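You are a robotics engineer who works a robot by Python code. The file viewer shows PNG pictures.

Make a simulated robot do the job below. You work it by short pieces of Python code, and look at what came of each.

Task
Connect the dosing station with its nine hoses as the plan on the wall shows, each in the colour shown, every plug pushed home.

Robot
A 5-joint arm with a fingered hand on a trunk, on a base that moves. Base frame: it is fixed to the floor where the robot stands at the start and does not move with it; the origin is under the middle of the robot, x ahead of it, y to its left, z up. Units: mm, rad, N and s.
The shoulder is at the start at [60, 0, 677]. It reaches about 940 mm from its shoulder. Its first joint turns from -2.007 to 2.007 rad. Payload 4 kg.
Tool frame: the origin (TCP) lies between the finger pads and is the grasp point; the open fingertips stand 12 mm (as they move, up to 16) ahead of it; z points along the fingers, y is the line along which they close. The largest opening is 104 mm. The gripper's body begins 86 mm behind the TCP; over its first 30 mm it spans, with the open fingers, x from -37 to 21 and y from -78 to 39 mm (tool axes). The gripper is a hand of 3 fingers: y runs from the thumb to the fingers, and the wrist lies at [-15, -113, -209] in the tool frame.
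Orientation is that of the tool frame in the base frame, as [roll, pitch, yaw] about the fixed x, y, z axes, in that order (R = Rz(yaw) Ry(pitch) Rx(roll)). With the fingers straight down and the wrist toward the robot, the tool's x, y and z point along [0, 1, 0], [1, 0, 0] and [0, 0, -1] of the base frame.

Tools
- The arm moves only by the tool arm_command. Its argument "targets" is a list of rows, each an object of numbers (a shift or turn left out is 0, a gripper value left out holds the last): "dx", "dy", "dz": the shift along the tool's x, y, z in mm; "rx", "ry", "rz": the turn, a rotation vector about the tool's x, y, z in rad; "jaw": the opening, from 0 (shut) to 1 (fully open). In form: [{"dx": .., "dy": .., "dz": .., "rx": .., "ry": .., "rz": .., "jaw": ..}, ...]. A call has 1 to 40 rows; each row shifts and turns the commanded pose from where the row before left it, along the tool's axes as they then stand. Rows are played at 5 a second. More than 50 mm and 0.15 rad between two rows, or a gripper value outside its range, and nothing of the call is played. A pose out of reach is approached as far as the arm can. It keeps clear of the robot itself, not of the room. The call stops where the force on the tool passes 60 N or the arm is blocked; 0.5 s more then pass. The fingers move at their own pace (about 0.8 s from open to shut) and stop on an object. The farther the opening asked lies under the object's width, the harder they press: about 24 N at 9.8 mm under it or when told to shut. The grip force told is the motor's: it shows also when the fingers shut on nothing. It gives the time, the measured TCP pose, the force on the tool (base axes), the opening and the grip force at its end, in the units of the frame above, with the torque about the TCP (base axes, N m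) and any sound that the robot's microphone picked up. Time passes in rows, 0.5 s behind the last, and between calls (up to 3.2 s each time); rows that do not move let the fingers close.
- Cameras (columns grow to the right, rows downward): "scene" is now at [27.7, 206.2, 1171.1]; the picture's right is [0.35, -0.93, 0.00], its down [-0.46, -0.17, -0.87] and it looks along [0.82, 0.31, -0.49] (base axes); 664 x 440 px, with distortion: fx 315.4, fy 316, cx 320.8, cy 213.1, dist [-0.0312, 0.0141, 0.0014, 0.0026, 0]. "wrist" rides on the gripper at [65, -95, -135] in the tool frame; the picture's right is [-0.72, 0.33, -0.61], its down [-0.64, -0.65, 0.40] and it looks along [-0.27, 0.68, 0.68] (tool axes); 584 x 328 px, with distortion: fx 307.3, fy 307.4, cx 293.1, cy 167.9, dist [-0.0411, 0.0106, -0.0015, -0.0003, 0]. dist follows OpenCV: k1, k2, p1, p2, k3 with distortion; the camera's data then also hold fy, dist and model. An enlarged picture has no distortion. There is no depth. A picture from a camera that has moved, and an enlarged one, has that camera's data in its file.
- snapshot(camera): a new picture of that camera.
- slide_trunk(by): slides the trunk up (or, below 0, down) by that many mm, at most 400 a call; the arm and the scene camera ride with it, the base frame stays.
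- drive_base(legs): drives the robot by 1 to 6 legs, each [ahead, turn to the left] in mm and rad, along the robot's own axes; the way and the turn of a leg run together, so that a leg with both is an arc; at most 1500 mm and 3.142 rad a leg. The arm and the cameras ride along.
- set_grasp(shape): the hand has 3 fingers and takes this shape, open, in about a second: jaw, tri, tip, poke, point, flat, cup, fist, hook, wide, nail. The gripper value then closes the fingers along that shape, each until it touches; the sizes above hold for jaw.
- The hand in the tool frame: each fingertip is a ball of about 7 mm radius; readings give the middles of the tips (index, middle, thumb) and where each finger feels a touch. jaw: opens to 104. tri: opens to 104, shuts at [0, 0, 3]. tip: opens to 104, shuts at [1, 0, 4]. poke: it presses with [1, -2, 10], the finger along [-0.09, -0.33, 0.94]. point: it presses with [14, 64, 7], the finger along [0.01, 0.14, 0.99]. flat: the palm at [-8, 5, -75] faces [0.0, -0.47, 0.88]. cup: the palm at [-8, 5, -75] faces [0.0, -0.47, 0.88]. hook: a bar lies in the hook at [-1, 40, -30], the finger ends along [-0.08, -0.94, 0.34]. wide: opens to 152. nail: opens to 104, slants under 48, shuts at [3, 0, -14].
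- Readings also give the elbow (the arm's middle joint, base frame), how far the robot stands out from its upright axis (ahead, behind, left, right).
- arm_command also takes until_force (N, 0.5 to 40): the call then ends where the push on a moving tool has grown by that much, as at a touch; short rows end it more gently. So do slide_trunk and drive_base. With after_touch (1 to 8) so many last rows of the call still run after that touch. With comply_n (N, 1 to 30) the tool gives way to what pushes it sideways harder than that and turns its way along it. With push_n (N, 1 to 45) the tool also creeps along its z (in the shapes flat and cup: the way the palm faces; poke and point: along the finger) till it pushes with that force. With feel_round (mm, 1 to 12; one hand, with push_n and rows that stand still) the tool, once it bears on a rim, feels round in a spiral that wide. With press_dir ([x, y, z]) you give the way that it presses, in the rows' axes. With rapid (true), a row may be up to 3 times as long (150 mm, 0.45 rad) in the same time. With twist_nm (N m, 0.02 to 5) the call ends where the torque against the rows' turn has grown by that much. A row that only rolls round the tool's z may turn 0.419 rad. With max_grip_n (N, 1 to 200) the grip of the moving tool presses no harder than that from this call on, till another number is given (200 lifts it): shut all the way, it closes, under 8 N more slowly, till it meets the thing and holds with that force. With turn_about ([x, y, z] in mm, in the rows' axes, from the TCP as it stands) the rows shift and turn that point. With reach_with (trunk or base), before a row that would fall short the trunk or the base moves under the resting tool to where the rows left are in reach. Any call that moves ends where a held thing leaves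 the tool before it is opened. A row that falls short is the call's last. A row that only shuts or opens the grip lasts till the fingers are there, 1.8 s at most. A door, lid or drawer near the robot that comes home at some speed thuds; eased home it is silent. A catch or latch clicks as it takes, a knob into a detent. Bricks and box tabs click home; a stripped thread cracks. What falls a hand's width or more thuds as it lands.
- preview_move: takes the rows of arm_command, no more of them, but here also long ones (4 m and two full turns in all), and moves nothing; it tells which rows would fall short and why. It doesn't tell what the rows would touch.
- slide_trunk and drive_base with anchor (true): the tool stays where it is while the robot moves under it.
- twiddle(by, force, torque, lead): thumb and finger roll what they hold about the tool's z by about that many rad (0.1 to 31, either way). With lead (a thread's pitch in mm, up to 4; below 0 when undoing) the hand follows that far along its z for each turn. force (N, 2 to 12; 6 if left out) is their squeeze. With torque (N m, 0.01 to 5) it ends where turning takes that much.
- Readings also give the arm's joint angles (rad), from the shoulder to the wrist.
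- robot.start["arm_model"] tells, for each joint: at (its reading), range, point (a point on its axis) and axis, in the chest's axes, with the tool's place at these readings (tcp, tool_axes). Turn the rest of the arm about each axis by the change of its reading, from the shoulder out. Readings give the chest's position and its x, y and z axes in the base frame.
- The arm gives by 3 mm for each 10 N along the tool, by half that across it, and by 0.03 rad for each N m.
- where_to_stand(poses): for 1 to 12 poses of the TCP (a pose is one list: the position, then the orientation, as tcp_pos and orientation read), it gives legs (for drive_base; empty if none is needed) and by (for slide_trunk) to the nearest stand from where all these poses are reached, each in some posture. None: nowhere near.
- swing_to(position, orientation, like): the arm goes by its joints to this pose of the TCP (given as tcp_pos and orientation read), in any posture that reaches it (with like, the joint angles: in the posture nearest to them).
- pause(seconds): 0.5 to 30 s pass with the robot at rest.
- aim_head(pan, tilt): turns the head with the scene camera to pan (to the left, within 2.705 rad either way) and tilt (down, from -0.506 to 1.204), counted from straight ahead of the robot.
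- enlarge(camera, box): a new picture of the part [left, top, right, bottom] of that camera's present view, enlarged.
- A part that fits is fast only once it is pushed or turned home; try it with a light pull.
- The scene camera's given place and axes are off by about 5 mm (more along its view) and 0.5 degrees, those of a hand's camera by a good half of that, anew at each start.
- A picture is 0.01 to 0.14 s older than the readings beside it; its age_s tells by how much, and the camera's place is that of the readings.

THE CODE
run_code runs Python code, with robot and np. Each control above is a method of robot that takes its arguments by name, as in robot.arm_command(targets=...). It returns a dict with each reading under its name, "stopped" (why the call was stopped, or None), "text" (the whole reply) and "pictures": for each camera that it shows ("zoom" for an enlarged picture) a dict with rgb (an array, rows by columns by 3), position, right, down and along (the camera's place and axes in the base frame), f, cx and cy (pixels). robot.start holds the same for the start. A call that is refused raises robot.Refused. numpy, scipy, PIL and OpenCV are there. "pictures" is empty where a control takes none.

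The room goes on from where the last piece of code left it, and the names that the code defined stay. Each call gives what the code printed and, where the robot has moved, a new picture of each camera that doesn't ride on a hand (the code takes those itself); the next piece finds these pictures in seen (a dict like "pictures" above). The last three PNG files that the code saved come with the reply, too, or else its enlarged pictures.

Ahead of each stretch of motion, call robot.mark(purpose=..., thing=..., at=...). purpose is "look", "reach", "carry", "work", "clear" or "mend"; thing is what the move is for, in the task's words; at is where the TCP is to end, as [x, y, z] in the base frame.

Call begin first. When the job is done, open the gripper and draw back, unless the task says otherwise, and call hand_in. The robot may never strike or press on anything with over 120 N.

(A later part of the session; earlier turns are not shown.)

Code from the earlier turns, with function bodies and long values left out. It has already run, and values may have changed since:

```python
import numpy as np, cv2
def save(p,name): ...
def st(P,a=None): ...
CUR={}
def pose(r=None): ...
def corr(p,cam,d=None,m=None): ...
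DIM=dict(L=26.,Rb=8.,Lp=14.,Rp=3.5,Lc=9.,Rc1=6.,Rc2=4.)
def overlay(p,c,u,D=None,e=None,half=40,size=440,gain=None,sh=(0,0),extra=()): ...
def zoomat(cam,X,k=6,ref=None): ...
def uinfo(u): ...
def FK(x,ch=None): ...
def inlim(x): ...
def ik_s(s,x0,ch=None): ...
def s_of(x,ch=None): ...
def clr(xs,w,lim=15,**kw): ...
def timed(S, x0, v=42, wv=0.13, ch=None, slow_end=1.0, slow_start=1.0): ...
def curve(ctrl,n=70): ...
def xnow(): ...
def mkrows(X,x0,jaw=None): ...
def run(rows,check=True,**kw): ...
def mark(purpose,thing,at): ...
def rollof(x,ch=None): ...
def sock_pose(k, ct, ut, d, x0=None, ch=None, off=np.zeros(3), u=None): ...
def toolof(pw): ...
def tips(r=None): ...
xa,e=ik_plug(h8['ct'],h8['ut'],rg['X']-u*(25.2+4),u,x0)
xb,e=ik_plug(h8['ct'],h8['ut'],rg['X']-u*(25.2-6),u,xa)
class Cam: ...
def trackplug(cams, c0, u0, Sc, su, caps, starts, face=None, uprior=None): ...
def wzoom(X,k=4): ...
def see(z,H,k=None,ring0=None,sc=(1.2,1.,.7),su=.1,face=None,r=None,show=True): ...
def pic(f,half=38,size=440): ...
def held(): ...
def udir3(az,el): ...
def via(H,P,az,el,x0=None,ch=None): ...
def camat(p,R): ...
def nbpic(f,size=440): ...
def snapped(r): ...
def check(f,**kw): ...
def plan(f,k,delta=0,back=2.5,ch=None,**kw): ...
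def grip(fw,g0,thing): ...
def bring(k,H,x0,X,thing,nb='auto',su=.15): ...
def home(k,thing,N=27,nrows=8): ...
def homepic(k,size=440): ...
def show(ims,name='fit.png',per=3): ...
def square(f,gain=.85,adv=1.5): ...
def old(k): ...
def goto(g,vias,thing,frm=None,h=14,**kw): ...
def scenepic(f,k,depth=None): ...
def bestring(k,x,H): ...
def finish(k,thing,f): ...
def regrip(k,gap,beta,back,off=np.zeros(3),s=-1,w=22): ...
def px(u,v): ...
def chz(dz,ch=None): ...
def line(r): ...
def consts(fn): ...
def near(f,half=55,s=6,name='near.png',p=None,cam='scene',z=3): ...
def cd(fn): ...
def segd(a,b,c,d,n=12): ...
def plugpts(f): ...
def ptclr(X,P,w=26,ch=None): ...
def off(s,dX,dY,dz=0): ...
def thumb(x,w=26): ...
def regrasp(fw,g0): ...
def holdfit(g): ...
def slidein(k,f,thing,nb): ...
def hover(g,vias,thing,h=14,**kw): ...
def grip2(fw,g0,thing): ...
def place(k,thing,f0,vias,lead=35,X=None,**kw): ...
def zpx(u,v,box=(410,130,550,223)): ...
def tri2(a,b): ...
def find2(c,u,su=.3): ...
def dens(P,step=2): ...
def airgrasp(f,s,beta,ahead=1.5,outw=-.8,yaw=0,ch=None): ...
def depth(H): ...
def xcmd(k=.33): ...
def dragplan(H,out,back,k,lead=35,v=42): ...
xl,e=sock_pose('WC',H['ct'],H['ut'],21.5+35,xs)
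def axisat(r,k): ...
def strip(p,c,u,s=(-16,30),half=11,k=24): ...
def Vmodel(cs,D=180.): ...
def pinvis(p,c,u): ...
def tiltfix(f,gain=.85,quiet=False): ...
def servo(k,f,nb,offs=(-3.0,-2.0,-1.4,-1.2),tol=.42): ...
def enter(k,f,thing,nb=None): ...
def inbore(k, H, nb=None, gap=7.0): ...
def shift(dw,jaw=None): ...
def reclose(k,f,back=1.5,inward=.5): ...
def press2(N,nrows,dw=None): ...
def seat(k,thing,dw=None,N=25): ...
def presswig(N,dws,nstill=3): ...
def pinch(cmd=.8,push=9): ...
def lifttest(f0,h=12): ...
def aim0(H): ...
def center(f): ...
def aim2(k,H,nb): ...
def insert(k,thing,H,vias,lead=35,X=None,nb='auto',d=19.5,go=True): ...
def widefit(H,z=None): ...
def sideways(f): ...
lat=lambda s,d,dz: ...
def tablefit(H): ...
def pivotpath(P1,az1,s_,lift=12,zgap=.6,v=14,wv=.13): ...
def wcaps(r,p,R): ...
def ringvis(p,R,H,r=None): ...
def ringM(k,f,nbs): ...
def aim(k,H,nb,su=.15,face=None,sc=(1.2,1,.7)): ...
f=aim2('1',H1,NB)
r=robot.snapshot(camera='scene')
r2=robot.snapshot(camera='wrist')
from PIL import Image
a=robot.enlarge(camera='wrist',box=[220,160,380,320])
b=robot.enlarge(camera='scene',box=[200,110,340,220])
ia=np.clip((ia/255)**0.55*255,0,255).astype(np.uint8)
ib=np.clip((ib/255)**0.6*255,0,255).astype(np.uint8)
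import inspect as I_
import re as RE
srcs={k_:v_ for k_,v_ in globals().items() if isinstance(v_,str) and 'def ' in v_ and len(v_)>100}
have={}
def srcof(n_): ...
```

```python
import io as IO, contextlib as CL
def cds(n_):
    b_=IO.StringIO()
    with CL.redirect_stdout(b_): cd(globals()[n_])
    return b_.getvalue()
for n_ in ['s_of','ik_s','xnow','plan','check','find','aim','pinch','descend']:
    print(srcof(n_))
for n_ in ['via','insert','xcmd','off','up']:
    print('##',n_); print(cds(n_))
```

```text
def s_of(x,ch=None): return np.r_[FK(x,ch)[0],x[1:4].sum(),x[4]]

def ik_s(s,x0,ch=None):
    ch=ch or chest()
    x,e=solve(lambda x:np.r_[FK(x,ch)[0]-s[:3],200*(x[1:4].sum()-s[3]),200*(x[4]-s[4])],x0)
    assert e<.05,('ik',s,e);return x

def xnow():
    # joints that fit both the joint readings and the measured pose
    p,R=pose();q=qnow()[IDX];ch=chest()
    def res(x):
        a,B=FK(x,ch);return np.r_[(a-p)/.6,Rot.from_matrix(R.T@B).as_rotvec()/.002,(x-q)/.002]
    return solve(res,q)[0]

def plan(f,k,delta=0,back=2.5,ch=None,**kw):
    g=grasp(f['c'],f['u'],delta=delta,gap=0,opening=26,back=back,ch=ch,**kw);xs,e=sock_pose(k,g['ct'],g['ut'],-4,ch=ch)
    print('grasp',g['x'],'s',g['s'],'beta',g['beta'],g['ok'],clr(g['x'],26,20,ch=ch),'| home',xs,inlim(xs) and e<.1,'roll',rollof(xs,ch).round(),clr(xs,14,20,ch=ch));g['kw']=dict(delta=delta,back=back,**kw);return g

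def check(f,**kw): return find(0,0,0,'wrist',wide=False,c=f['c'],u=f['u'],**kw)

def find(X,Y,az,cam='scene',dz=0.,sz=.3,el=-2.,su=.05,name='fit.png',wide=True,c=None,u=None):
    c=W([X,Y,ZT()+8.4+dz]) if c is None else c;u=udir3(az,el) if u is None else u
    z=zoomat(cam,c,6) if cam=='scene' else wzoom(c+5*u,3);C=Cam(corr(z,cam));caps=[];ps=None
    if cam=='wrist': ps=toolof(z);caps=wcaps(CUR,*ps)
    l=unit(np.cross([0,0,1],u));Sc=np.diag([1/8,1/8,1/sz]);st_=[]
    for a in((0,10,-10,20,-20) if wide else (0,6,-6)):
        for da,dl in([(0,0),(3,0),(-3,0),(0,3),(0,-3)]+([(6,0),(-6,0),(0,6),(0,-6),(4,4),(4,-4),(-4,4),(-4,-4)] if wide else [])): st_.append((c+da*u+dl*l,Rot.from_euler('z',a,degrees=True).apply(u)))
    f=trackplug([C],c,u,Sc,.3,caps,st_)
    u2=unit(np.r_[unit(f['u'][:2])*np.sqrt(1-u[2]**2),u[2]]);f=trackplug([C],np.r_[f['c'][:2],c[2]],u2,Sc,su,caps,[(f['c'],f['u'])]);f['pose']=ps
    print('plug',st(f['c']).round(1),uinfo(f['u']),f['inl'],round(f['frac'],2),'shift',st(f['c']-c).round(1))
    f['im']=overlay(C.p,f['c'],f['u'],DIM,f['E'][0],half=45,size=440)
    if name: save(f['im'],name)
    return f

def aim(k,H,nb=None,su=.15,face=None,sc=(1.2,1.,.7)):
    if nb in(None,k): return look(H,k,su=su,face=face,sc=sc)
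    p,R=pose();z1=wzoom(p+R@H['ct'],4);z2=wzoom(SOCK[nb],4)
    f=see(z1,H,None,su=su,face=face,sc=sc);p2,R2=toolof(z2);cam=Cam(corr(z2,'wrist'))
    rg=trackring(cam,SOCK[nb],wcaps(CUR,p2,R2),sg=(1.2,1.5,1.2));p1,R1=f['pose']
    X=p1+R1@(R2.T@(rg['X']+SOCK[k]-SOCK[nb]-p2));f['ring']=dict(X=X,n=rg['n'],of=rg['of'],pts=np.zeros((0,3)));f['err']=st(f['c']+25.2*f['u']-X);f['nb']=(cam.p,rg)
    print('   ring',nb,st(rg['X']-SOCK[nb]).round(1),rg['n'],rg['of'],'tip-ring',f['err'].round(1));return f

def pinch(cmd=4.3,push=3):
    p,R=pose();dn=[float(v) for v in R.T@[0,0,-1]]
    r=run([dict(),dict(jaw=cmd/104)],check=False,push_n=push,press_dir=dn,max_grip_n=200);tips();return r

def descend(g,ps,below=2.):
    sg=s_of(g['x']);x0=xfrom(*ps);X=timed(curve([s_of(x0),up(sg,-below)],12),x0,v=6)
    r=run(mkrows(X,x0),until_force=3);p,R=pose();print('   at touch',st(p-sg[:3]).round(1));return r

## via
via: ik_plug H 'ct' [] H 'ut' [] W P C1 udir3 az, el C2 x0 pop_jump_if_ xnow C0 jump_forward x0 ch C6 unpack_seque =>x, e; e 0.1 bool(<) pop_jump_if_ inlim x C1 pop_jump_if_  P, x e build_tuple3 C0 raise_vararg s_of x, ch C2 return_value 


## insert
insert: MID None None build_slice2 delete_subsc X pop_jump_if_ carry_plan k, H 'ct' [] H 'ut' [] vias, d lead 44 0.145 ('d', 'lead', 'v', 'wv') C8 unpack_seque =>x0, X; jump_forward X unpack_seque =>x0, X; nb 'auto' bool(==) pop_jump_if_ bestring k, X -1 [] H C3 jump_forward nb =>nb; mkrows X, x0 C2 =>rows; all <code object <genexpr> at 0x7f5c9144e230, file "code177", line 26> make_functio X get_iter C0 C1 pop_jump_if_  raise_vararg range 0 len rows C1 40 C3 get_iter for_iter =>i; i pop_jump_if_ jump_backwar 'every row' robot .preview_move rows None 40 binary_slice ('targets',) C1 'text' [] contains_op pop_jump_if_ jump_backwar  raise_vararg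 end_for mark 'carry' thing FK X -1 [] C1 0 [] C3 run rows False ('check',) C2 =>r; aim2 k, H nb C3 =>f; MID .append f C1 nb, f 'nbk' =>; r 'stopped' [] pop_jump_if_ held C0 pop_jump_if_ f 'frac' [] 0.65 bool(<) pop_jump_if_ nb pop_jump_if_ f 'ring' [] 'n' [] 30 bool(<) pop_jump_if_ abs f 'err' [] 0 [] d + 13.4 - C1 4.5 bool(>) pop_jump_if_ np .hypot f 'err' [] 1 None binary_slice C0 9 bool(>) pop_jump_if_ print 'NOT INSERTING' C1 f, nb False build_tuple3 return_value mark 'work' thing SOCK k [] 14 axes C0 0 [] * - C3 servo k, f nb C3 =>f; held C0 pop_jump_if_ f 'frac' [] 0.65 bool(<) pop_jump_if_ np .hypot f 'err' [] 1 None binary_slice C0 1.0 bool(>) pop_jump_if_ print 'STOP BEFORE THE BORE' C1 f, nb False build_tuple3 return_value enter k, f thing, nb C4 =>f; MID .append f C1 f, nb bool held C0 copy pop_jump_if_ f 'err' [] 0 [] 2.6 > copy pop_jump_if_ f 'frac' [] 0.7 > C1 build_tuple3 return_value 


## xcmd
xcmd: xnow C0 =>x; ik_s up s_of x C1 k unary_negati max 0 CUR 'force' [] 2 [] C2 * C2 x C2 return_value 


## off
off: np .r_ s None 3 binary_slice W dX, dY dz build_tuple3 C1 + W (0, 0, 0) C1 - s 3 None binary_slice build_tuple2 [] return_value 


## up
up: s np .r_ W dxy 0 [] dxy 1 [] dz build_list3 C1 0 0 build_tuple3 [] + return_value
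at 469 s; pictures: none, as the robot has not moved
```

```python
for n_ in ['aim2','servo','enter','seat','finish','press','press2','tug','regrip','inbore','reclose','shift','straight']:
    print('##',n_); print(cds(n_))
```

```text
## aim2
aim2: aim k, H nb (1.2, 1, 0.7) 0.1 ('sc', 'su') C5 =>f; H 'ut' [] 0 [] 0 bool(>) pop_jump_if_ tiltfix f C1 unpack_seque =>c2, cs; =>q1, q2; c2 0.005 -= =>c2; q1 0.12 bool(>) pop_jump_if_ q2 0.06 bool(>) pop_jump_if_ abs c2, cs - C1 0.09 bool(<) pop_jump_if_ unit f 'c' [] f 'pics' [] 0 [] 'position' [] - C1 =>v; unit f 'u' [] f 'u' [] v @ v * - C1 =>a; a np .sqrt 1 c2, c2 * - C1 * c2, v * + f 'u' =>; f 'pose' [] 1 [] .T f 'u' [] @ f 'ut' =>; center f C1 held C0 pop_jump_if_ CUR 'touch' [] =>t; np .array CUR 'fingertips' [] C1 =>T_; unit np .cross f 'ut' [] build_list0 (0, 1, 0) list_extend C2 C1 =>n; n np .sign n 2 [] C1 *= =>n; print '   ->' uinfo f 'u' [] C1 'slid %.1f' f 'slid' [] % 'tip-ring' f 'err' [] .round 1 C1 'm %.1f' np .mean (0, 2) get_iter i swap build_list0 swap get_iter for_iter =>i; np .array t, i [] C1 T_, i [] - n @ list_append jump_backwar end_for swap =>i; C1 % C6 f return_value swap swap =>i; reraise 


## servo
servo: axes C0 0 [] =>n; enumerate offs C1 get_iter for_iter unpack_seque =>i, o; np .degrees np .arccos f 'u' [] n @ C1 C1 =>ang_; abs f 'err' [] 1 [] C1 tol bool(<) pop_jump_if_ abs f 'err' [] 2 [] C1 tol 0.1 + bool(<) pop_jump_if_ f 'err' [] 0 [] -4.3 bool(>) pop_jump_if_ ang_ 3.5 bool(<) pop_jump_if_ f return_value ang_ 2.5 bool(>) pop_jump_if_ unit n 0.85 * f 'u' [] 0.15 * + C1 jump_forward f 'u' [] =>u; max o min f 'err' [] 0 [] 0.3 + -1.2 C2 C2 =>o; o, f 'err' [] 0 [] - 3.5 bool(<) pop_jump_if_ o build_tuple1 jump_forward o, f 'err' [] 0 [] + 2 / o build_tuple2 =>os_; run tiprows f, f 'ring' []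 'X' [] os_, u ('u',) C4 False 3 ('check', 'until_force') C3 =>r; aim2 k, f nb C3 =>f; MID .append f C1 held C0 pop_jump_if_ f 'frac' [] 0.65 bool(<) pop_jump_if_ r 'stopped' [] pop_jump_if_ jump_backwar f return_value end_for f return_value 


## enter
enter: f 'err' [] 0 [] =>d0; (-1.5, -0.4, 0.6, 1.6, 2.8, 4.2, 6, 8, 9.5) get_iter o swap build_list0 swap get_iter for_iter =>o; o d0 0.3 + bool(>) pop_jump_if_ jump_backwar o list_append jump_backwar end_for =>offs; =>o; run tiprows f, f 'ring' [] 'X' [] offs, f 'u' [] ('u',) C4 False 3 ('check', 'until_force') C3 tips C0 aim k, f nb, f 'ring' [] 'X' [] (1.2, 1, 0.5) 0.04 ('face', 'sc', 'su') C6 return_value swap swap =>o; reraise 


## seat
seat: mark 'work' thing SOCK k [] 12 axes C0 0 [] * - C3 snapped press2 N 7 dw C3 C1 =>ok; ok pop_jump_if_ held C0 pop_jump_if_ snapped press2 N 2 + 4 C2 C1 =>ok; ok pop_jump_if_ print 'NO SNAP' C1 return_const tug 4 6 C2 mark 'clear' thing pose C0 0 [] C3 run dict 0.25 ('jaw',) C1 build_list1 False ('check',) C2 thing DONE k =>; return_const 


## finish
finish: home k, thing 25 7 ('N', 'nrows') C4 pop_jump_if_ homepic k C1 build_list1 =>ims; jump_forward pic aim k dict f 'ct' [] 3 f 'ut' [] * - f 'ut' [] ('ct', 'ut') C2 None SOCK k [] (3, 1, 1) ('face', 'sc') C5 C1 build_list1 =>ims; ims scenepic dict SOCK k [] 20 axes C0 0 [] * - ('c',) C1 k 12.9 C3 build_list1 + return_value 


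## press
press: pose C0 unpack_seque =>p, R; R .T axes C0 0 [] @ get_iter v swap build_list0 swap get_iter for_iter =>v; float v C1 list_append jump_backwar end_for =>dn; =>v; run range nrows C1 get_iter i swap build_list0 swap get_iter for_iter =>i; dict C0 list_append jump_backwar end_for swap =>i; build_tuple1 False N, dn ('check', 'push_n', 'press_dir') build_const_3 kw dict_merge C1 =>r; tips C0 print '   ' r 'text' [] .split 'head pan' C1 -1 [] .split '\n' C1 1 None binary_slice C2 r return_value swap swap =>v; reraise swap swap =>i; reraise 


## press2
press2: pose C0 unpack_seque =>p, R; R .T axes C0 0 [] @ get_iter v swap build_list0 swap get_iter for_iter =>v; float v C1 list_append jump_backwar end_for =>d; =>v; dw pop_jump_if_ shift dw C1 jump_forward build_list0 range nrows C1 get_iter _ swap build_list0 swap get_iter for_iter =>_; dict C0 list_append jump_backwar end_for swap =>_; + =>rows; run rows False N, d ('check', 'push_n', 'press_dir') C4 =>r; tips C0 r return_value swap swap =>v; reraise swap swap =>_; reraise 


## tug
tug: pose C0 unpack_seque =>p, R; R .T unary_negati axes C0 0 [] @ get_iter v swap build_list0 swap get_iter for_iter =>v; float v C1 list_append jump_backwar end_for =>dn; =>v; run range nrows C1 get_iter i swap build_list0 swap get_iter for_iter =>i; dict C0 list_append jump_backwar end_for swap =>i; False N, dn ('check', 'push_n', 'press_dir') C4 =>r; tips C0 print '    pull' round float np .array r 'force' [] C1 axes C0 0 [] @ C1 1 C2 C2 r return_value swap swap =>v; reraise swap swap =>i; reraise 


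## regrip
regrip: axes C0 0 [] =>n; xnow C0 =>x0; FK x0 C1 unpack_seque =>p, R; max 0 float np .array CUR 'force' [] C1 n @ C1 unary_negati C2 =>fn; 0.15 fn * =>ex; fn 2 bool(>) pop_jump_if_ straight 0.42 fn * ex + unary_negati 5 C2 jump_forward build_list0 =>rows; np .radians beta C1 =>b; np .array s np .cos b C1 * 0 np .sin b C1 build_list3 C1 =>ut; np .array build_list0 (0.3, -0.3, 3.0) list_extend C1 back, ut * + =>ct; ik_plug np .zeros 3 C1 R .T n @ p, n ex * - n, x0 C5 unpack_seque =>x1; =>e; sock_pose k ct ut, gap x1 off ('off',) C6 unpack_seque =>xs; =>e; timed curve s_of x1 C1 s_of xs C1 build_list2 15 C2 x1 8 0.09 ('v', 'wv') C4 =>X; rows dict w 104 / ('jaw',) C1 build_list1 mkrows X x1 C2 + += =>rows; sock_pose k ct ut -6 xs C5 unpack_seque =>xh; =>e; print st FK xs C1 0 [] C1 xs 'roll' rollof xs C1 .round C0 clr X w 12 C3 'home' clr xh 14 12 C3 C7 rows dict ct ut ('ct', 'ut') C2 build_tuple2 return_value 


## inbore
inbore: pose C0 unpack_seque =>p, R; None =>best; axes C0 0 [] =>n; gap 2 - gap, gap 2 + build_tuple3 get_iter for_iter =>gp; SOCK k [] 11.8 gp + n * - W build_list0 (0, 0, -0.7) list_extend C1 + =>c; 0 None import_name =>io; 0 None import_name =>contextlib; contextlib .redirect_stdout io .StringIO C0 C1 before_with =>so; aim k dict R .T c, p - @ R .T n @ ('ct', 'ut') C2 nb copy pop_jump_if_ H 'ut' [] 0 [] 0 bool(>) pop_jump_if_ k jump_forward None SOCK k [] (2.5, 1.2, 1.0) 0.06 ('face', 'sc', 'su') C6 =>f; None None None C2 best pop_jump_if_ f 'inl' [] 0 [] best 0 [] 'inl' [] 0 [] bool(>) pop_jump_if_ jump_backwar f so .getvalue C0 build_tuple2 =>best; jump_backwar end_for print best 1 [] '' ('end',) C2 best 0 [] return_value push_exc_inf with_except_ pop_jump_if_ reraise pop_except jump_backwar copy pop_except reraise 


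## reclose
reclose: f 'pose' [] unpack_seque =>p, R; axes C0 0 [] =>n; f 'ring' [] 'X' [] =>ring; f 'c' [] .copy C0 f 'u' [] =>u, c; unit c, f 'pics' [] 0 [] 'position' [] - C1 =>v; c u, ring c - n @ * u, n @ / + =>m; v v, n @ n * - =>vv; f 'ut' [] 0 [] 0 bool(>) pop_jump_if_ c 0.8 v * m, ring - vv @ * vv, vv @ / - =>c; R .T u @ =>ut; unit np .cross ut build_list0 (0, 1, 0) list_extend C2 C1 =>nn; nn np .sign nn 2 [] C1 *= =>nn; c, back u * - p, R np .array build_list0 (0.4, -0.5, 3.4) list_extend C1 inward, nn * - @ + - =>d; ring c - =>lat; lat lat n @ n * -= =>lat; print '   move' st d C1 .round 1 C1 'then square' st lat C1 .round 1 C1 C4 run shift d C1 dict 0.007692307692307693 ('jaw',) C1 build_list1 + False ('check',) C2 tips C0 lat dict R .T c, p - d - @ ut ('ct', 'ut') C2 build_tuple2 return_value 


## shift
shift: xnow C0 =>x0; ik_s np .r_ s_of x0 C1 None 3 binary_slice dw + s_of x0 C1 3 None binary_slice build_tuple2 [] x0 C2 =>x1; mkrows x1 build_list1 x0, jaw C3 return_value 


## straight
straight: xnow C0 =>x0; FK x0 C1 unpack_seque =>p, R; dirw pop_jump_if_ axes C0 0 [] jump_forward dirw =>n; R .T axes C0 0 [] @ =>ut; max 1 int np .ceil abs d C1 step / C1 C1 C2 =>N; build_list0 =>X; x0 =>x; chest C0 =>ch; range 1 N 1 + C2 get_iter for_iter =>i; ik_plug np .zeros 3 C1 ut, p n, d * i * N / + axes C0 0 [] x, ch C6 unpack_seque =>x, e; X .append x C1 jump_backwar end_for mkrows X, x0 C2 return_value
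at 469 s; pictures: none, as the robot has not moved
```

```python
x0=xnow(); s0=s_of(x0); p,R=FK(x0)
print('plug',st(p+R@f['ct']).round(1),uinfo(R@f['ut']),'roll',rollof(x0).round())
HH=dict(ct=f['ct'].copy(),ut=f['ut'].copy())
va=via(HH,(725,-85,958),-3,-4); vb=via(HH,(672,-70,930),-3,-20); vc=via(HH,(640,-62,915),-3,-27)
X=timed(curve([s0,va,vb,vc],60),x0,v=22,wv=.08)
print(len(X),clr(X,14,20),all(inlim(x) for x in X),[rollof(x).round() for x in X[::3]])
mark('mend','red hose: shed the yellow hose from its pin',FK(X[-1])[0])
r=run(mkrows(X,x0))
z_=robot.snapshot(camera='wrist'); Image.fromarray(np.clip((z_['pictures']['wrist']['rgb']/255)**.7*255,0,255).astype(np.uint8)).resize((1168,656)).save('b.png'); print(held())
```

```text
plug [779.5 -88.1 965.7] az -2.7 el -1.1 roll 35.0
12 {'unit': (18.8, 'wrist', 0)} True [np.float64(35.0), np.float64(36.0), np.float64(39.0), np.float64(41.0)]
t 472.9 stop None tcp [506.9, 394.5, 917.3] st [639.5 -60.4 917.3] ori [-2.43, -0.306, -2.221] F [-0.2, -0.1, -0.1] M [-0.02, -0.01, -0.05] w 3.1 gf 11.3 q [-1.3    0.553  1.215  1.686 -1.367] chest [219.2, -10.0, 899.8]
  > touch: [[0.5, 8.4, 5.3], -, [-0.6, -8.1, 3.9]]
True
at 474 s; pictures: scene, b.png
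```

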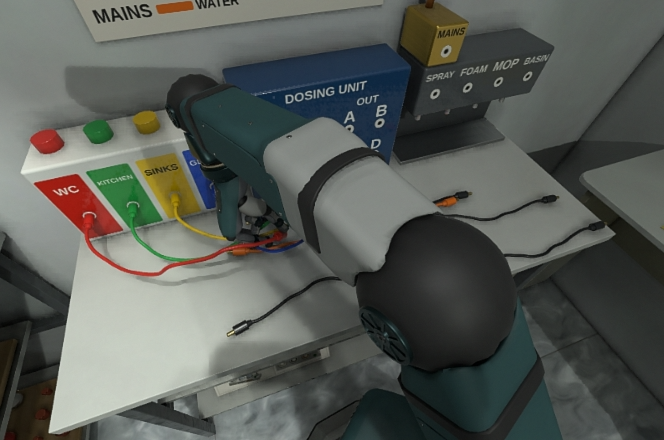

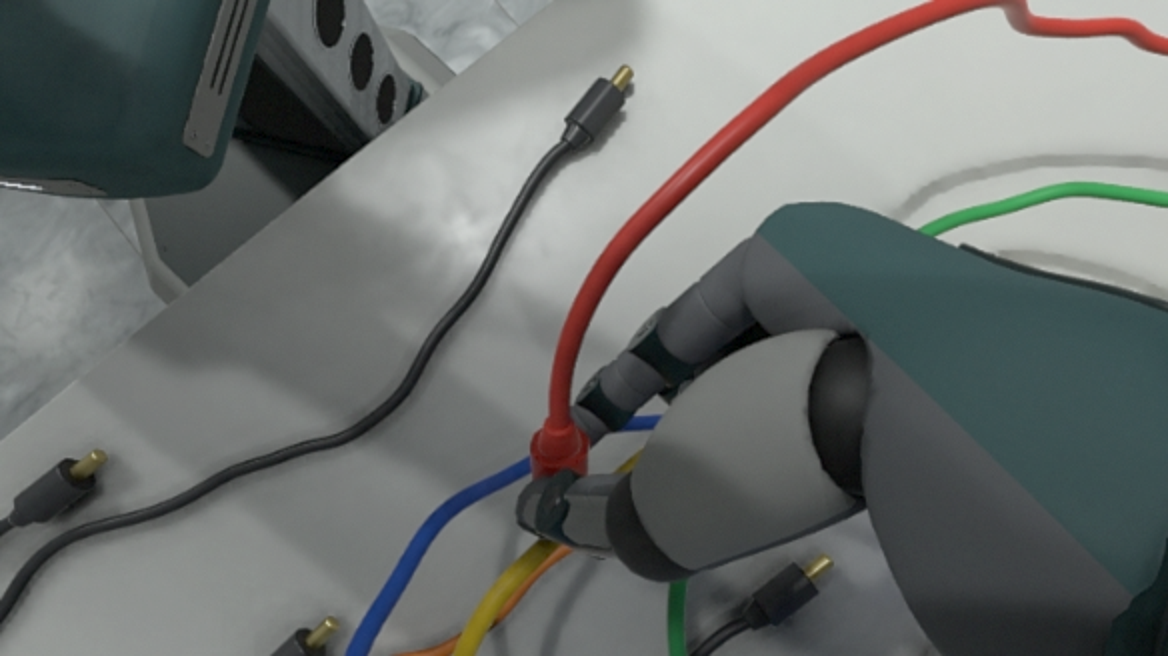

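```python
def gam(im,g=.65): return np.clip((im/255)**g*255,0,255).astype(np.uint8)
a=robot.enlarge(camera='wrist',box=[200,170,380,328])
b=robot.enlarge(camera='scene',box=[195,185,325,275])
Image.fromarray(gam(a['pictures']['zoom']['rgb'])).resize((1168,654)).save('a.png')
Image.fromarray(gam(b['pictures']['zoom']['rgb'])).resize((1328,882)).save('b.png')
```

```text
at 478 s; pictures: a.png, b.png
```

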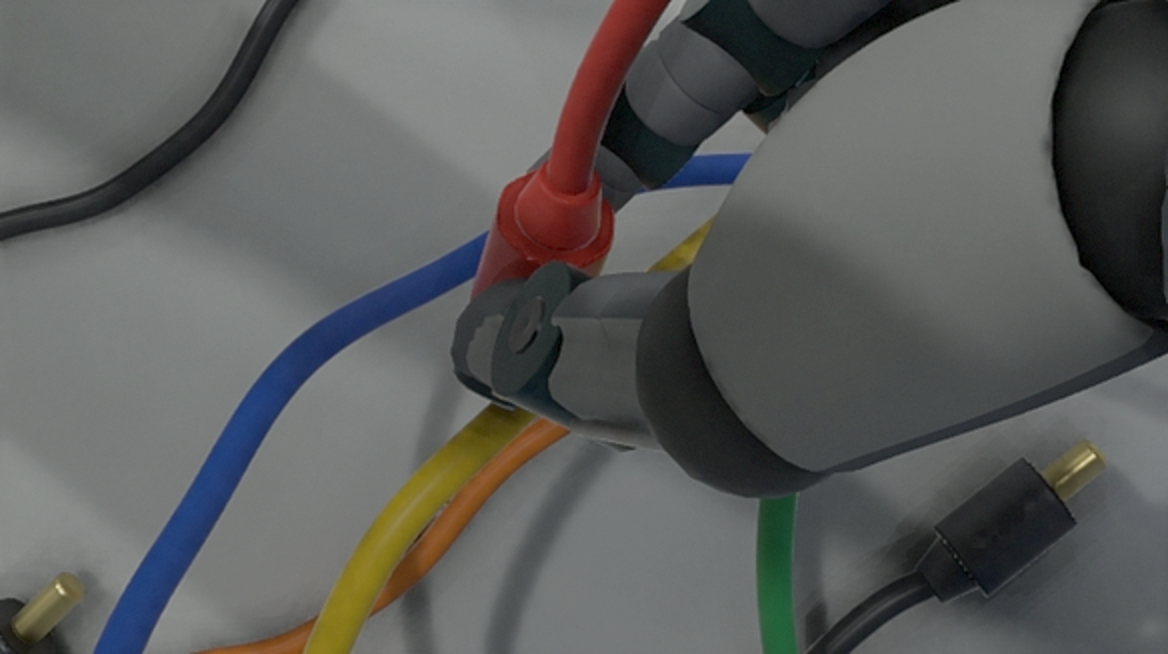

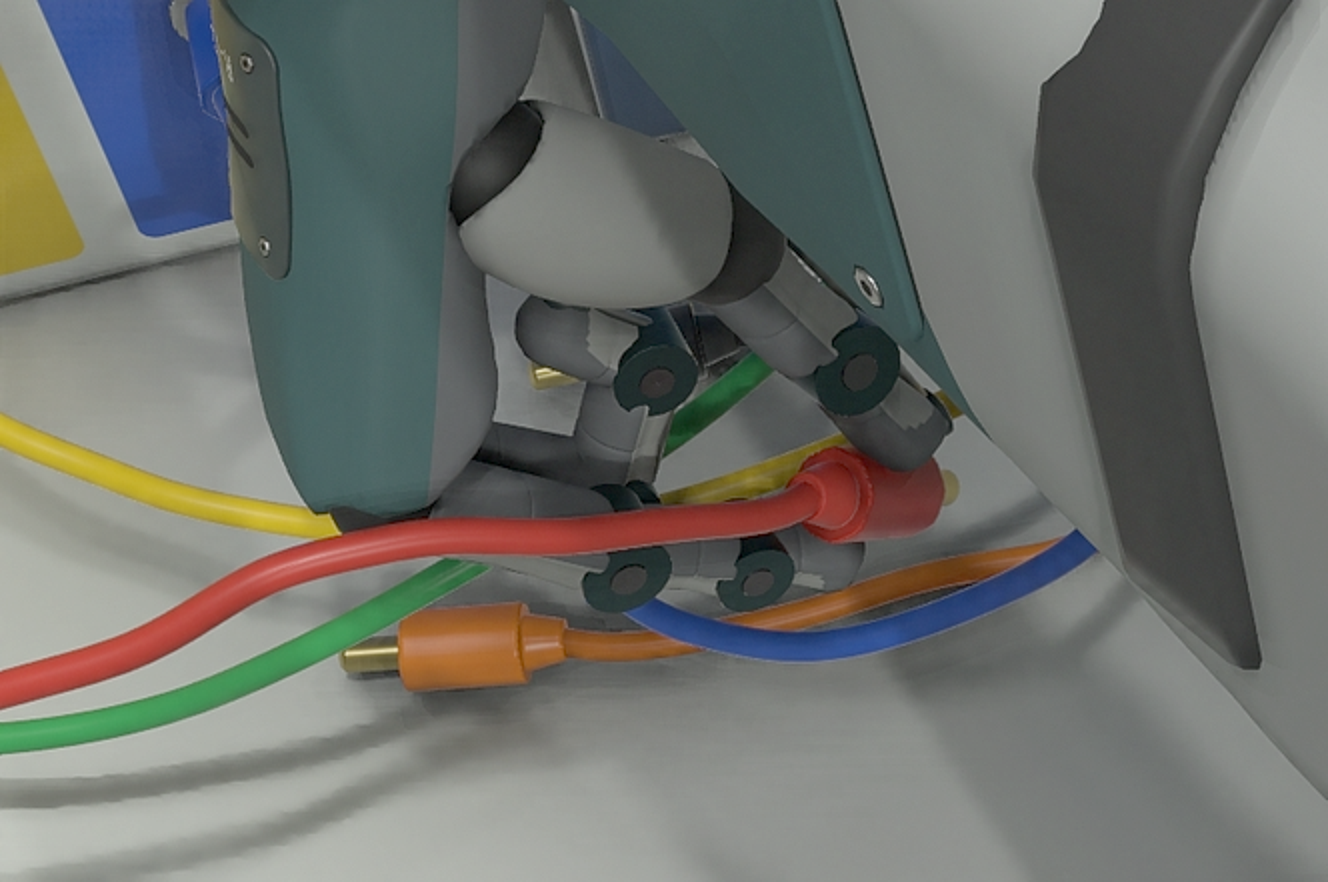

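```python
p,R=pose(); z1=wzoom(p+R@HH['ct'],4)
fh=see(z1,HH,None,su=.15)
print('beta',np.degrees(np.arcsin(fh['ut'][2])),np.degrees(np.arcsin(HH['ut'][2])),fh['ct'],HH['ct'],fh['ut'],HH['ut'])
try:
    print('tiltfix',tiltfix(fh))
except Exception as e_: print(e_)
save(pic(fh),'a.png')
print(srcof('carry_plan')); print(cds('lifttest')); print(cds('center')); print(cds('grip2')); print(cds('goto')); print(cds('hover'))
```

```text
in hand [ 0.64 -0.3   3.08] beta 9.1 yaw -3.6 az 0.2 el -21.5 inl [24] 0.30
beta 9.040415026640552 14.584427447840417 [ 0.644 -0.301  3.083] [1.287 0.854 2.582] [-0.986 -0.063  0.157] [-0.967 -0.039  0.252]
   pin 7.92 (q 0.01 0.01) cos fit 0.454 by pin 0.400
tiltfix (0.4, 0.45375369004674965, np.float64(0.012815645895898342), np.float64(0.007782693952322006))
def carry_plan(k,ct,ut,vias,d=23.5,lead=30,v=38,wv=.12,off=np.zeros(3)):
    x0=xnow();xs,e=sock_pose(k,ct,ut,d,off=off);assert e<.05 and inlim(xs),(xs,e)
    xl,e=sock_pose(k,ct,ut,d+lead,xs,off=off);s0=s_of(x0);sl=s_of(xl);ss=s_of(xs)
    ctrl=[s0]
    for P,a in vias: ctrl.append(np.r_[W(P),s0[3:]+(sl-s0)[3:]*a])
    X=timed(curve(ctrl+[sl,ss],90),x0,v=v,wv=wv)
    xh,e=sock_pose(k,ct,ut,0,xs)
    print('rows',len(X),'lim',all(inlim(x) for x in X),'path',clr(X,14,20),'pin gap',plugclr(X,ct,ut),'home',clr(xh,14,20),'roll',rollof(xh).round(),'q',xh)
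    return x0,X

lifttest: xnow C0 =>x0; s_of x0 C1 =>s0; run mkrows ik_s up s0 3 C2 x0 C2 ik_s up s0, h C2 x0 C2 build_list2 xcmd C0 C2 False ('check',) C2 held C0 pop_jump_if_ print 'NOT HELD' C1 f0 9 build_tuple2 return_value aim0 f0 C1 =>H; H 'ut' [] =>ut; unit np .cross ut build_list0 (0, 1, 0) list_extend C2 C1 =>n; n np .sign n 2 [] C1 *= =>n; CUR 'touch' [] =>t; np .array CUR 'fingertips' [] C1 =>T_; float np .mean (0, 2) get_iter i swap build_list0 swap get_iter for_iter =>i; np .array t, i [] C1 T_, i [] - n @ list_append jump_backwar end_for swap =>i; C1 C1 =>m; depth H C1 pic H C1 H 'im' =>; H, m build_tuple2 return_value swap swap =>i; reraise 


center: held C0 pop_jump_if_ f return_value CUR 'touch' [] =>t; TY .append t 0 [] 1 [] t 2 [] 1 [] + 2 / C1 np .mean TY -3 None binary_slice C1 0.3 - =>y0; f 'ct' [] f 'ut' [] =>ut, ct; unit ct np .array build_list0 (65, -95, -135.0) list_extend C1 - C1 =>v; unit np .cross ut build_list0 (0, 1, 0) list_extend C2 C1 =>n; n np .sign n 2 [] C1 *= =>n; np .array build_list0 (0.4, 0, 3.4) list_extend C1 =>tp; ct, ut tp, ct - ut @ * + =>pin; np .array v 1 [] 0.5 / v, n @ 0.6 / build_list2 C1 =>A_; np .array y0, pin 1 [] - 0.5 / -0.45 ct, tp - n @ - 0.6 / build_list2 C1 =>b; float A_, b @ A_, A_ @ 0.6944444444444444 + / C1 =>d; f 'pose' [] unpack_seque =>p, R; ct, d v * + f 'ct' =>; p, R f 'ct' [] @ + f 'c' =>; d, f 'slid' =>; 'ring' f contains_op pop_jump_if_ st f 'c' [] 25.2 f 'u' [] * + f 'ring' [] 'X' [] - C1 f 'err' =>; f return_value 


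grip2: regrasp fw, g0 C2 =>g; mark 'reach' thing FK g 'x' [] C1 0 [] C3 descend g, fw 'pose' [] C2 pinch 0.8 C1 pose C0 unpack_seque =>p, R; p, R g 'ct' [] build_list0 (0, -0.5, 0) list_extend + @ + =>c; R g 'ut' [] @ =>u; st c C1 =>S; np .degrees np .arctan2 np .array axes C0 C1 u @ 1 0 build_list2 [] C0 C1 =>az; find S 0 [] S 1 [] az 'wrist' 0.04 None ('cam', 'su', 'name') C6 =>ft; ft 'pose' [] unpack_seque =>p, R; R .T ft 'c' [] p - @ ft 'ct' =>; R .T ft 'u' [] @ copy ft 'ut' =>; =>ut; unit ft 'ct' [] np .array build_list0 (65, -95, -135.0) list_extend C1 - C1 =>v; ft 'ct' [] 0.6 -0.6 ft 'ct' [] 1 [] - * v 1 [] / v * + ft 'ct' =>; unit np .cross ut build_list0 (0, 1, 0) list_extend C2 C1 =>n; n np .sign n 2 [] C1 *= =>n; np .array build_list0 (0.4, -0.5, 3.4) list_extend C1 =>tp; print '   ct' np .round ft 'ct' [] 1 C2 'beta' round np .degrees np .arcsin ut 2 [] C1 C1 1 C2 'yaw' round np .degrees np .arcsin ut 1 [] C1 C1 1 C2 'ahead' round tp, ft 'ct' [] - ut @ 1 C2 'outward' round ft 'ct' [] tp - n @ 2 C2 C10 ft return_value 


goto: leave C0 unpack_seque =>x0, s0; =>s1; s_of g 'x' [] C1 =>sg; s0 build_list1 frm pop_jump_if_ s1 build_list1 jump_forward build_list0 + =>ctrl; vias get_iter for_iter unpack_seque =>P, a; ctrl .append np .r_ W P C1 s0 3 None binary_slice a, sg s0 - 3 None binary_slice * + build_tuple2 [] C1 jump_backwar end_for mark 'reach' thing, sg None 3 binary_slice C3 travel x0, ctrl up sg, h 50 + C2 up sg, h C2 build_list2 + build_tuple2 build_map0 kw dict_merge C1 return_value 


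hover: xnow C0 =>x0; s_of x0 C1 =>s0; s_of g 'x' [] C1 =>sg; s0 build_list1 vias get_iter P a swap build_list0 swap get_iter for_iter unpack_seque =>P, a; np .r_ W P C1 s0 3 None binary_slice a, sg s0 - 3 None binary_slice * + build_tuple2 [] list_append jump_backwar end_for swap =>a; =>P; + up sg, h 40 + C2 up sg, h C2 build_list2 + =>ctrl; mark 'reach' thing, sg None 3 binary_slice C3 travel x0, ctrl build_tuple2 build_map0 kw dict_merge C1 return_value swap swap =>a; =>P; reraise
at 481 s; pictures: a.png
```

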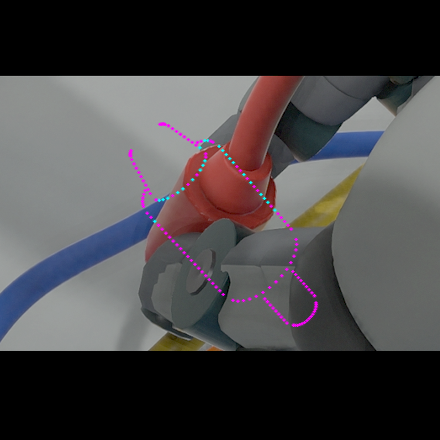

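```python
Hw=widefit(HH)
print({k_:(v_ if k_ in('ct','ut','frac') else None) for k_,v_ in Hw.items()})
save(pic(Hw),'a.png'); tips(); print(CUR['touch'])
```

```text
wide [1.  0.7 2.8] beta 55.0 yaw -19.6 az -58.2 el -31.4 [40] 0.46
{'c': None, 'u': None, 'D': None, 'E': None, 'sh': None, 'inl': None, 'frac': np.float64(0.45977011494252873), 'pics': None, 'pose': None, 'ct': array([0.997, 0.699, 2.824]), 'ut': array([-0.464, -0.336,  0.819]), 'cam': None, 'raw': None}
   tips [0.7, 13.3, 6.2] [-0.4, -14.2, 3.3] mid [-7.6, -2.3, -59.5]
[[0.5, 8.4, 5.3], None, [-0.6, -8.1, 3.9]]
at 485 s; pictures: a.png
```

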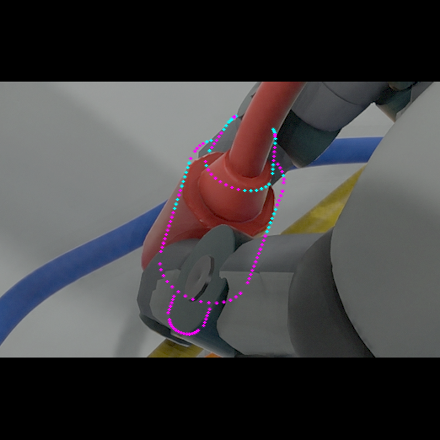

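```python
print(srcof('trackplug')); print(srcof('see')); print(cds('widefit')); print(srcof('wcaps'))
```

```text
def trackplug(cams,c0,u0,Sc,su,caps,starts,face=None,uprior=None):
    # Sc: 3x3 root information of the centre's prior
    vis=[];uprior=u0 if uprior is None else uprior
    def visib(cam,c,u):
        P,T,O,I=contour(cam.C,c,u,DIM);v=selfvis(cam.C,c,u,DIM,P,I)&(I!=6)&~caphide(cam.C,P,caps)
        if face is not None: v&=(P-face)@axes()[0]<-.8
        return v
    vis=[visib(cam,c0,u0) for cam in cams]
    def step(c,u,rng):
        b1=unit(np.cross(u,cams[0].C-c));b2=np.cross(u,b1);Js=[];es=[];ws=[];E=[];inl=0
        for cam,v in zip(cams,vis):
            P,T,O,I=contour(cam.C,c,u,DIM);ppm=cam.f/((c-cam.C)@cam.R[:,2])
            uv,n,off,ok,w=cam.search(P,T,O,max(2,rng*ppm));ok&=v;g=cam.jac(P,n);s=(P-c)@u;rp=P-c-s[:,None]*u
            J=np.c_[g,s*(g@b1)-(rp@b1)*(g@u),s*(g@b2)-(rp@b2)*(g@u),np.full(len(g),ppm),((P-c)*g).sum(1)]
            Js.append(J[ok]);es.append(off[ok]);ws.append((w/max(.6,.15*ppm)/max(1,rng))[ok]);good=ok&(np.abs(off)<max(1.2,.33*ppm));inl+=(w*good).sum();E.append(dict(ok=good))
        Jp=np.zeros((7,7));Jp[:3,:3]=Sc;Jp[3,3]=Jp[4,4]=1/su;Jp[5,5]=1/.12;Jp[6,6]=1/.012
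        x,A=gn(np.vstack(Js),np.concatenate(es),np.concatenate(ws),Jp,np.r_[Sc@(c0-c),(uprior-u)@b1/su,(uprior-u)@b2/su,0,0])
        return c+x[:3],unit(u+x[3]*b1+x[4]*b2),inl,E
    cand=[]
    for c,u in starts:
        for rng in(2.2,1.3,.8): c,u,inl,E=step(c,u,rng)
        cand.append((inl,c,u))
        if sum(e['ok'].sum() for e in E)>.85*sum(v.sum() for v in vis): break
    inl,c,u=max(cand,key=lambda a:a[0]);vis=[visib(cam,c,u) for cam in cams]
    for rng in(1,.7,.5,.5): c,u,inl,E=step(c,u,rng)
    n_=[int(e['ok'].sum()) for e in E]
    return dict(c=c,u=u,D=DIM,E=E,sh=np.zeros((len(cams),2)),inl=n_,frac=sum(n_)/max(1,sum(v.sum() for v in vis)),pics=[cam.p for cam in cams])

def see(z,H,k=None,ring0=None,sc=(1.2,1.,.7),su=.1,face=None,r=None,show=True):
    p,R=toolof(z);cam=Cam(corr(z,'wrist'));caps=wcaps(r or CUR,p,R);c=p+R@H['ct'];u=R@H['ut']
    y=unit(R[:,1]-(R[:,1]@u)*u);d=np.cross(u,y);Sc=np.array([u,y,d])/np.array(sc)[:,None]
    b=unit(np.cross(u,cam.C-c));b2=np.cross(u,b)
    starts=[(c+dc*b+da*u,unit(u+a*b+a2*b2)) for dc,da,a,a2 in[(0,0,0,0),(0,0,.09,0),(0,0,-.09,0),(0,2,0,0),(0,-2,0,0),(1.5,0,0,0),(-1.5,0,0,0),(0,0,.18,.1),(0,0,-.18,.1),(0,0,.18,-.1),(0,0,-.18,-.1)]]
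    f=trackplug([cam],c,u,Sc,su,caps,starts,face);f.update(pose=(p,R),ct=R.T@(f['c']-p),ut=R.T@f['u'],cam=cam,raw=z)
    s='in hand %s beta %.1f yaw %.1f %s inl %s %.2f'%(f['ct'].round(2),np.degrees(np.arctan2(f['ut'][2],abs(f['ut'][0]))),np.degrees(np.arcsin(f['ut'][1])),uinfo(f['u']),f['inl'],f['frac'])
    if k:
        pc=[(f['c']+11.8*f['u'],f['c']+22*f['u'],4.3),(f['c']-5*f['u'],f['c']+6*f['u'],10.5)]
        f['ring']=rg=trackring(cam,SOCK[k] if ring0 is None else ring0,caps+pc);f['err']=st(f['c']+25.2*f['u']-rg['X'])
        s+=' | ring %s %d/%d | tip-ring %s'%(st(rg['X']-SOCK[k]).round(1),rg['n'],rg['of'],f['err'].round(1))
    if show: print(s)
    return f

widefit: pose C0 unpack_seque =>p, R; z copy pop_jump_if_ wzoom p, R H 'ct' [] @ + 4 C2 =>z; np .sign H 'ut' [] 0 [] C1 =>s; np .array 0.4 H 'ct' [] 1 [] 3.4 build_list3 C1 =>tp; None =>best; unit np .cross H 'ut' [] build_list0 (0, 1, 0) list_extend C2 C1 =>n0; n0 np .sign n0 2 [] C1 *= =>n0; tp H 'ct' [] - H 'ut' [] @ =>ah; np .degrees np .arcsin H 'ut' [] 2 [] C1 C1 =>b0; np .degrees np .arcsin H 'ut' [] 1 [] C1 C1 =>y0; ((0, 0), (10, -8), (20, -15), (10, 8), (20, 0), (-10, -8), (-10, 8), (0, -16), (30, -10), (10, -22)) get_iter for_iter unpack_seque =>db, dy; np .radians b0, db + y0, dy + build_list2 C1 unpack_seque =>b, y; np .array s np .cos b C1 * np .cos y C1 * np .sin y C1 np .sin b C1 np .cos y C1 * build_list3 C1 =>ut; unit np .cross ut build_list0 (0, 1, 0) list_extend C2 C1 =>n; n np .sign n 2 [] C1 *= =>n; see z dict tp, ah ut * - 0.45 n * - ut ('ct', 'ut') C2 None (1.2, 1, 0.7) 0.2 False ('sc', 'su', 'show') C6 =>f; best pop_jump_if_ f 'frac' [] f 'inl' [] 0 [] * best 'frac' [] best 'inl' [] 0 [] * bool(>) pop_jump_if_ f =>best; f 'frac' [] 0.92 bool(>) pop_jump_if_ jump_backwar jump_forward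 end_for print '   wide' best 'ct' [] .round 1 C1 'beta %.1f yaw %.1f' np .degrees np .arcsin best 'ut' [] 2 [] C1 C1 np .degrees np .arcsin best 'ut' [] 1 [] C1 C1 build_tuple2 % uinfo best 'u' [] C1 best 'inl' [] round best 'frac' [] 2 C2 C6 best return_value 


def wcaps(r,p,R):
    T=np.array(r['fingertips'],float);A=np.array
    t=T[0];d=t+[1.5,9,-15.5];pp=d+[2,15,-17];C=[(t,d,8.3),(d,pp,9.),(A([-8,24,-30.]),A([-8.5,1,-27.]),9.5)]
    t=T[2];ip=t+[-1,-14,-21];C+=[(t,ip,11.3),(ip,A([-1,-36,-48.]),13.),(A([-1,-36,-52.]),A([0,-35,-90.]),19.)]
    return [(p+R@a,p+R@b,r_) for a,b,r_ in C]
at 485 s; pictures: none, as the robot has not moved
```

```python
def fit2(H,betas=range(0,91,10),yaws=(0,-10,10),aheads=(0,-2.5,2.5),usescene=True,zs_=None,zw_=None):
    p,R=pose(); zw_=zw_ or wzoom(p+R@H['ct'],4); p,R=toolof(zw_)
    cams=[Cam(corr(zw_,'wrist'))]
    if usescene:
        zs_=zs_ or zoomat('scene',p+R@H['ct'],6); cams.append(Cam(corr(zs_,'scene')))
    caps=wcaps(CUR,p,R); sg_=np.sign(H['ut'][0]); res_=[]
    for b_ in betas:
        for y_ in yaws:
            for ah in aheads:
                b,y=np.radians([b_,y_]); ut=np.array([sg_*np.cos(b)*np.cos(y),np.sin(y),np.sin(b)*np.cos(y)])
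                c=p+R@(np.array([.4,0,3.6])+ah*ut); u=R@ut
                try: ff=trackplug(cams,c,u,np.eye(3)/2.,.2,caps,[(c,u)])
                except Exception: continue
                res_.append((sum(ff['inl'])*ff['frac'],ff))
    res_.sort(key=lambda a:-a[0])
    for sc_,ff in res_[:4]:
        ff.update(pose=(p,R),ct=R.T@(ff['c']-p),ut=R.T@ff['u'])
        print(round(sc_,1),ff['inl'],round(ff['frac'],2),ff['ct'].round(1),'beta %.1f yaw %.1f'%(np.degrees(np.arctan2(ff['ut'][2],sg_*ff['ut'][0])),np.degrees(np.arcsin(ff['ut'][1]))),uinfo(ff['u']))
    ff=res_[0][1]; ff['ims']=[overlay(C.p,ff['c'],ff['u'],DIM,E_,half=40,size=440) for C,E_ in zip(cams,ff['E'])]
    return ff
F2=fit2(HH,betas=range(30,91,10),aheads=(0,))
show(F2['ims'])
```

```text
97.8 [69, 68] 0.71 [0.2 0.8 5.3] beta 66.6 yaw -2.8 az -64.5 el -48.6
95.9 [62, 73] 0.71 [-0.1  0.8  5.9] beta 65.7 yaw -2.1 az -63.2 el -49.3
89.9 [62, 68] 0.69 [0.2 0.8 5.5] beta 66.4 yaw -2.6 az -64.3 el -48.8
57.4 [63, 42] 0.55 [1.  0.4 4.8] beta 68.1 yaw -1.2 az -66.8 el -50.2
at 490 s; pictures: fit.png
```

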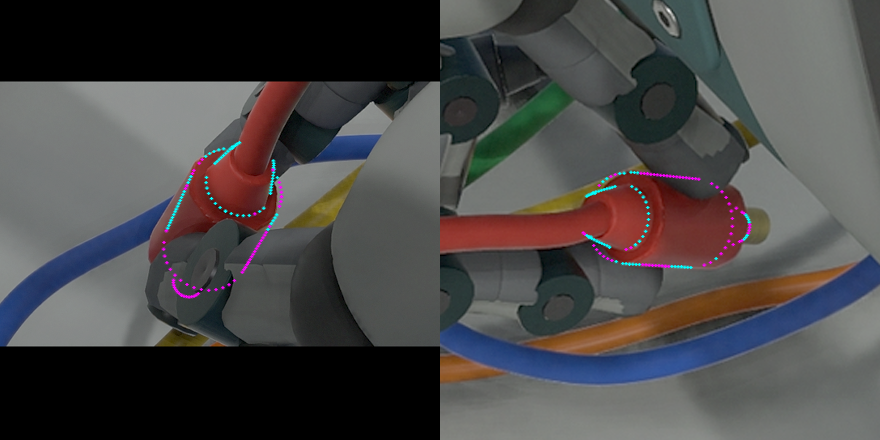

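```python
p,R=pose(); zw_=wzoom(p+R@F2['ct'],4); zs_=zoomat('scene',p+R@F2['ct'],6)
F3=fit2(HH,betas=range(60,86,5),aheads=(2,4,6),yaws=(0,-5,5),zs_=zs_,zw_=zw_)
F4=fit2(HH,betas=range(60,86,5),aheads=(2,4,6),yaws=(0,-5,5),zw_=zw_,usescene=False)
show(F3['ims']+F4['ims'])
for FF in (F3,):
    xs,e=sock_pose('1',FF['ct'],FF['ut'],13.4,xnow()); print(xs,e,inlim(xs),rollof(xs).round(),clr(xs,14,25))
    xs,e=sock_pose('1',FF['ct'],FF['ut'],0,xs); print(xs,e,inlim(xs),rollof(xs).round(),clr(xs,14,25))
```

```text
170.4 [80, 106] 0.92 [ 1.1 -0.4  6.7] beta 71.8 yaw -6.6 az -71.9 el -44.6
168.6 [80, 105] 0.91 [ 1.1 -0.4  6.7] beta 71.7 yaw -6.6 az -71.8 el -44.7
168.6 [80, 105] 0.91 [ 1.1 -0.4  6.7] beta 71.8 yaw -6.6 az -71.9 el -44.6
166.8 [80, 104] 0.91 [ 1.1 -0.4  6.7] beta 71.8 yaw -6.6 az -71.9 el -44.6
70.1 [79] 0.89 [ 1.4 -0.5  6.1] beta 72.1 yaw -6.1 az -72.5 el -45.1
70.1 [79] 0.89 [ 1.4 -0.4  6.2] beta 72.2 yaw -5.9 az -72.5 el -45.3
69.3 [79] 0.88 [ 1.4 -0.4  6.2] beta 72.2 yaw -6.2 az -72.6 el -45.0
69.1 [78] 0.89 [ 1.5 -0.6  6.1] beta 72.2 yaw -6.6 az -72.5 el -44.6
[-1.178  0.145  1.832  0.378 -2.346] 1.1368683772161603e-13 True 56.0 {'unit': (17.4, 'ttip', 0)}
[-1.173  0.182  1.785  0.39  -2.354] 1.1368683772161603e-13 True 56.0 {'unit': (4.0, 'ttip', 0)}
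at 494 s; pictures: fit.png
```

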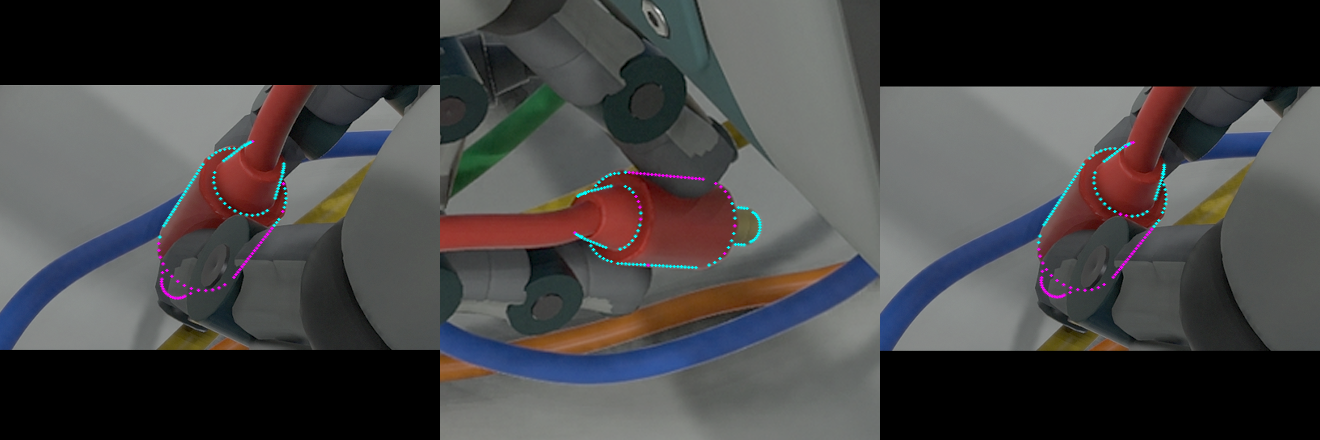

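```python
H3=dict(ct=F3['ct'].copy(),ut=F3['ut'].copy())
x0=xnow(); s0=s_of(x0)
va=via(H3,(655,-68,955),-50,-28); xa=ik_s(va,x0)
vb=via(H3,(705,-84,972),-14,-6,xa); xb=ik_s(vb,xa)
uu=udir3(-2,0)
xe,e=sock_pose('1',H3['ct'],H3['ut'],24,xb,u=uu); xl,e=sock_pose('1',H3['ct'],H3['ut'],50,xe,u=uu)
X=timed(curve([s0,va,vb,s_of(xl),s_of(xe)],90),x0,v=30,wv=.11)
print(len(X),all(inlim(x) for x in X),clr(X,14,30),[int(rollof(x)) for x in X[::2]])
for x in X[::3]:
    p,R=FK(x); print(st(p+R@(H3['ct']+25.2*H3['ut'])).round(),uinfo(R@H3['ut']),x.round(2))
print(srcof('bestring')); print(srcof('ringvis'))
print(bestring('1',X[-1],H3))
print(robot.preview_move(targets=mkrows(X,x0))['text'])
```

```text
Traceback (most recent call last):
  File "code207", line 3, in <module>
    va=via(H3,(655,-68,955),-50,-28); xa=ik_s(va,x0)
  File "code62", line 8, in via
    x,e=ik_plug(H['ct'],H['ut'],W(P),udir3(az,el),xnow() if x0 is None else x0,ch);assert e<.1 and inlim(x),(P,x,e);return s_of(x,ch)
                                                                                          ^^^^^^^^^^^^^^^^^
AssertionError: ((655, -68, 955), array([-1.252, -0.05 ,  1.931,  0.627, -1.095]), np.float64(20.524812011793113))
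at 494 s; pictures: none, as the robot has not moved
```

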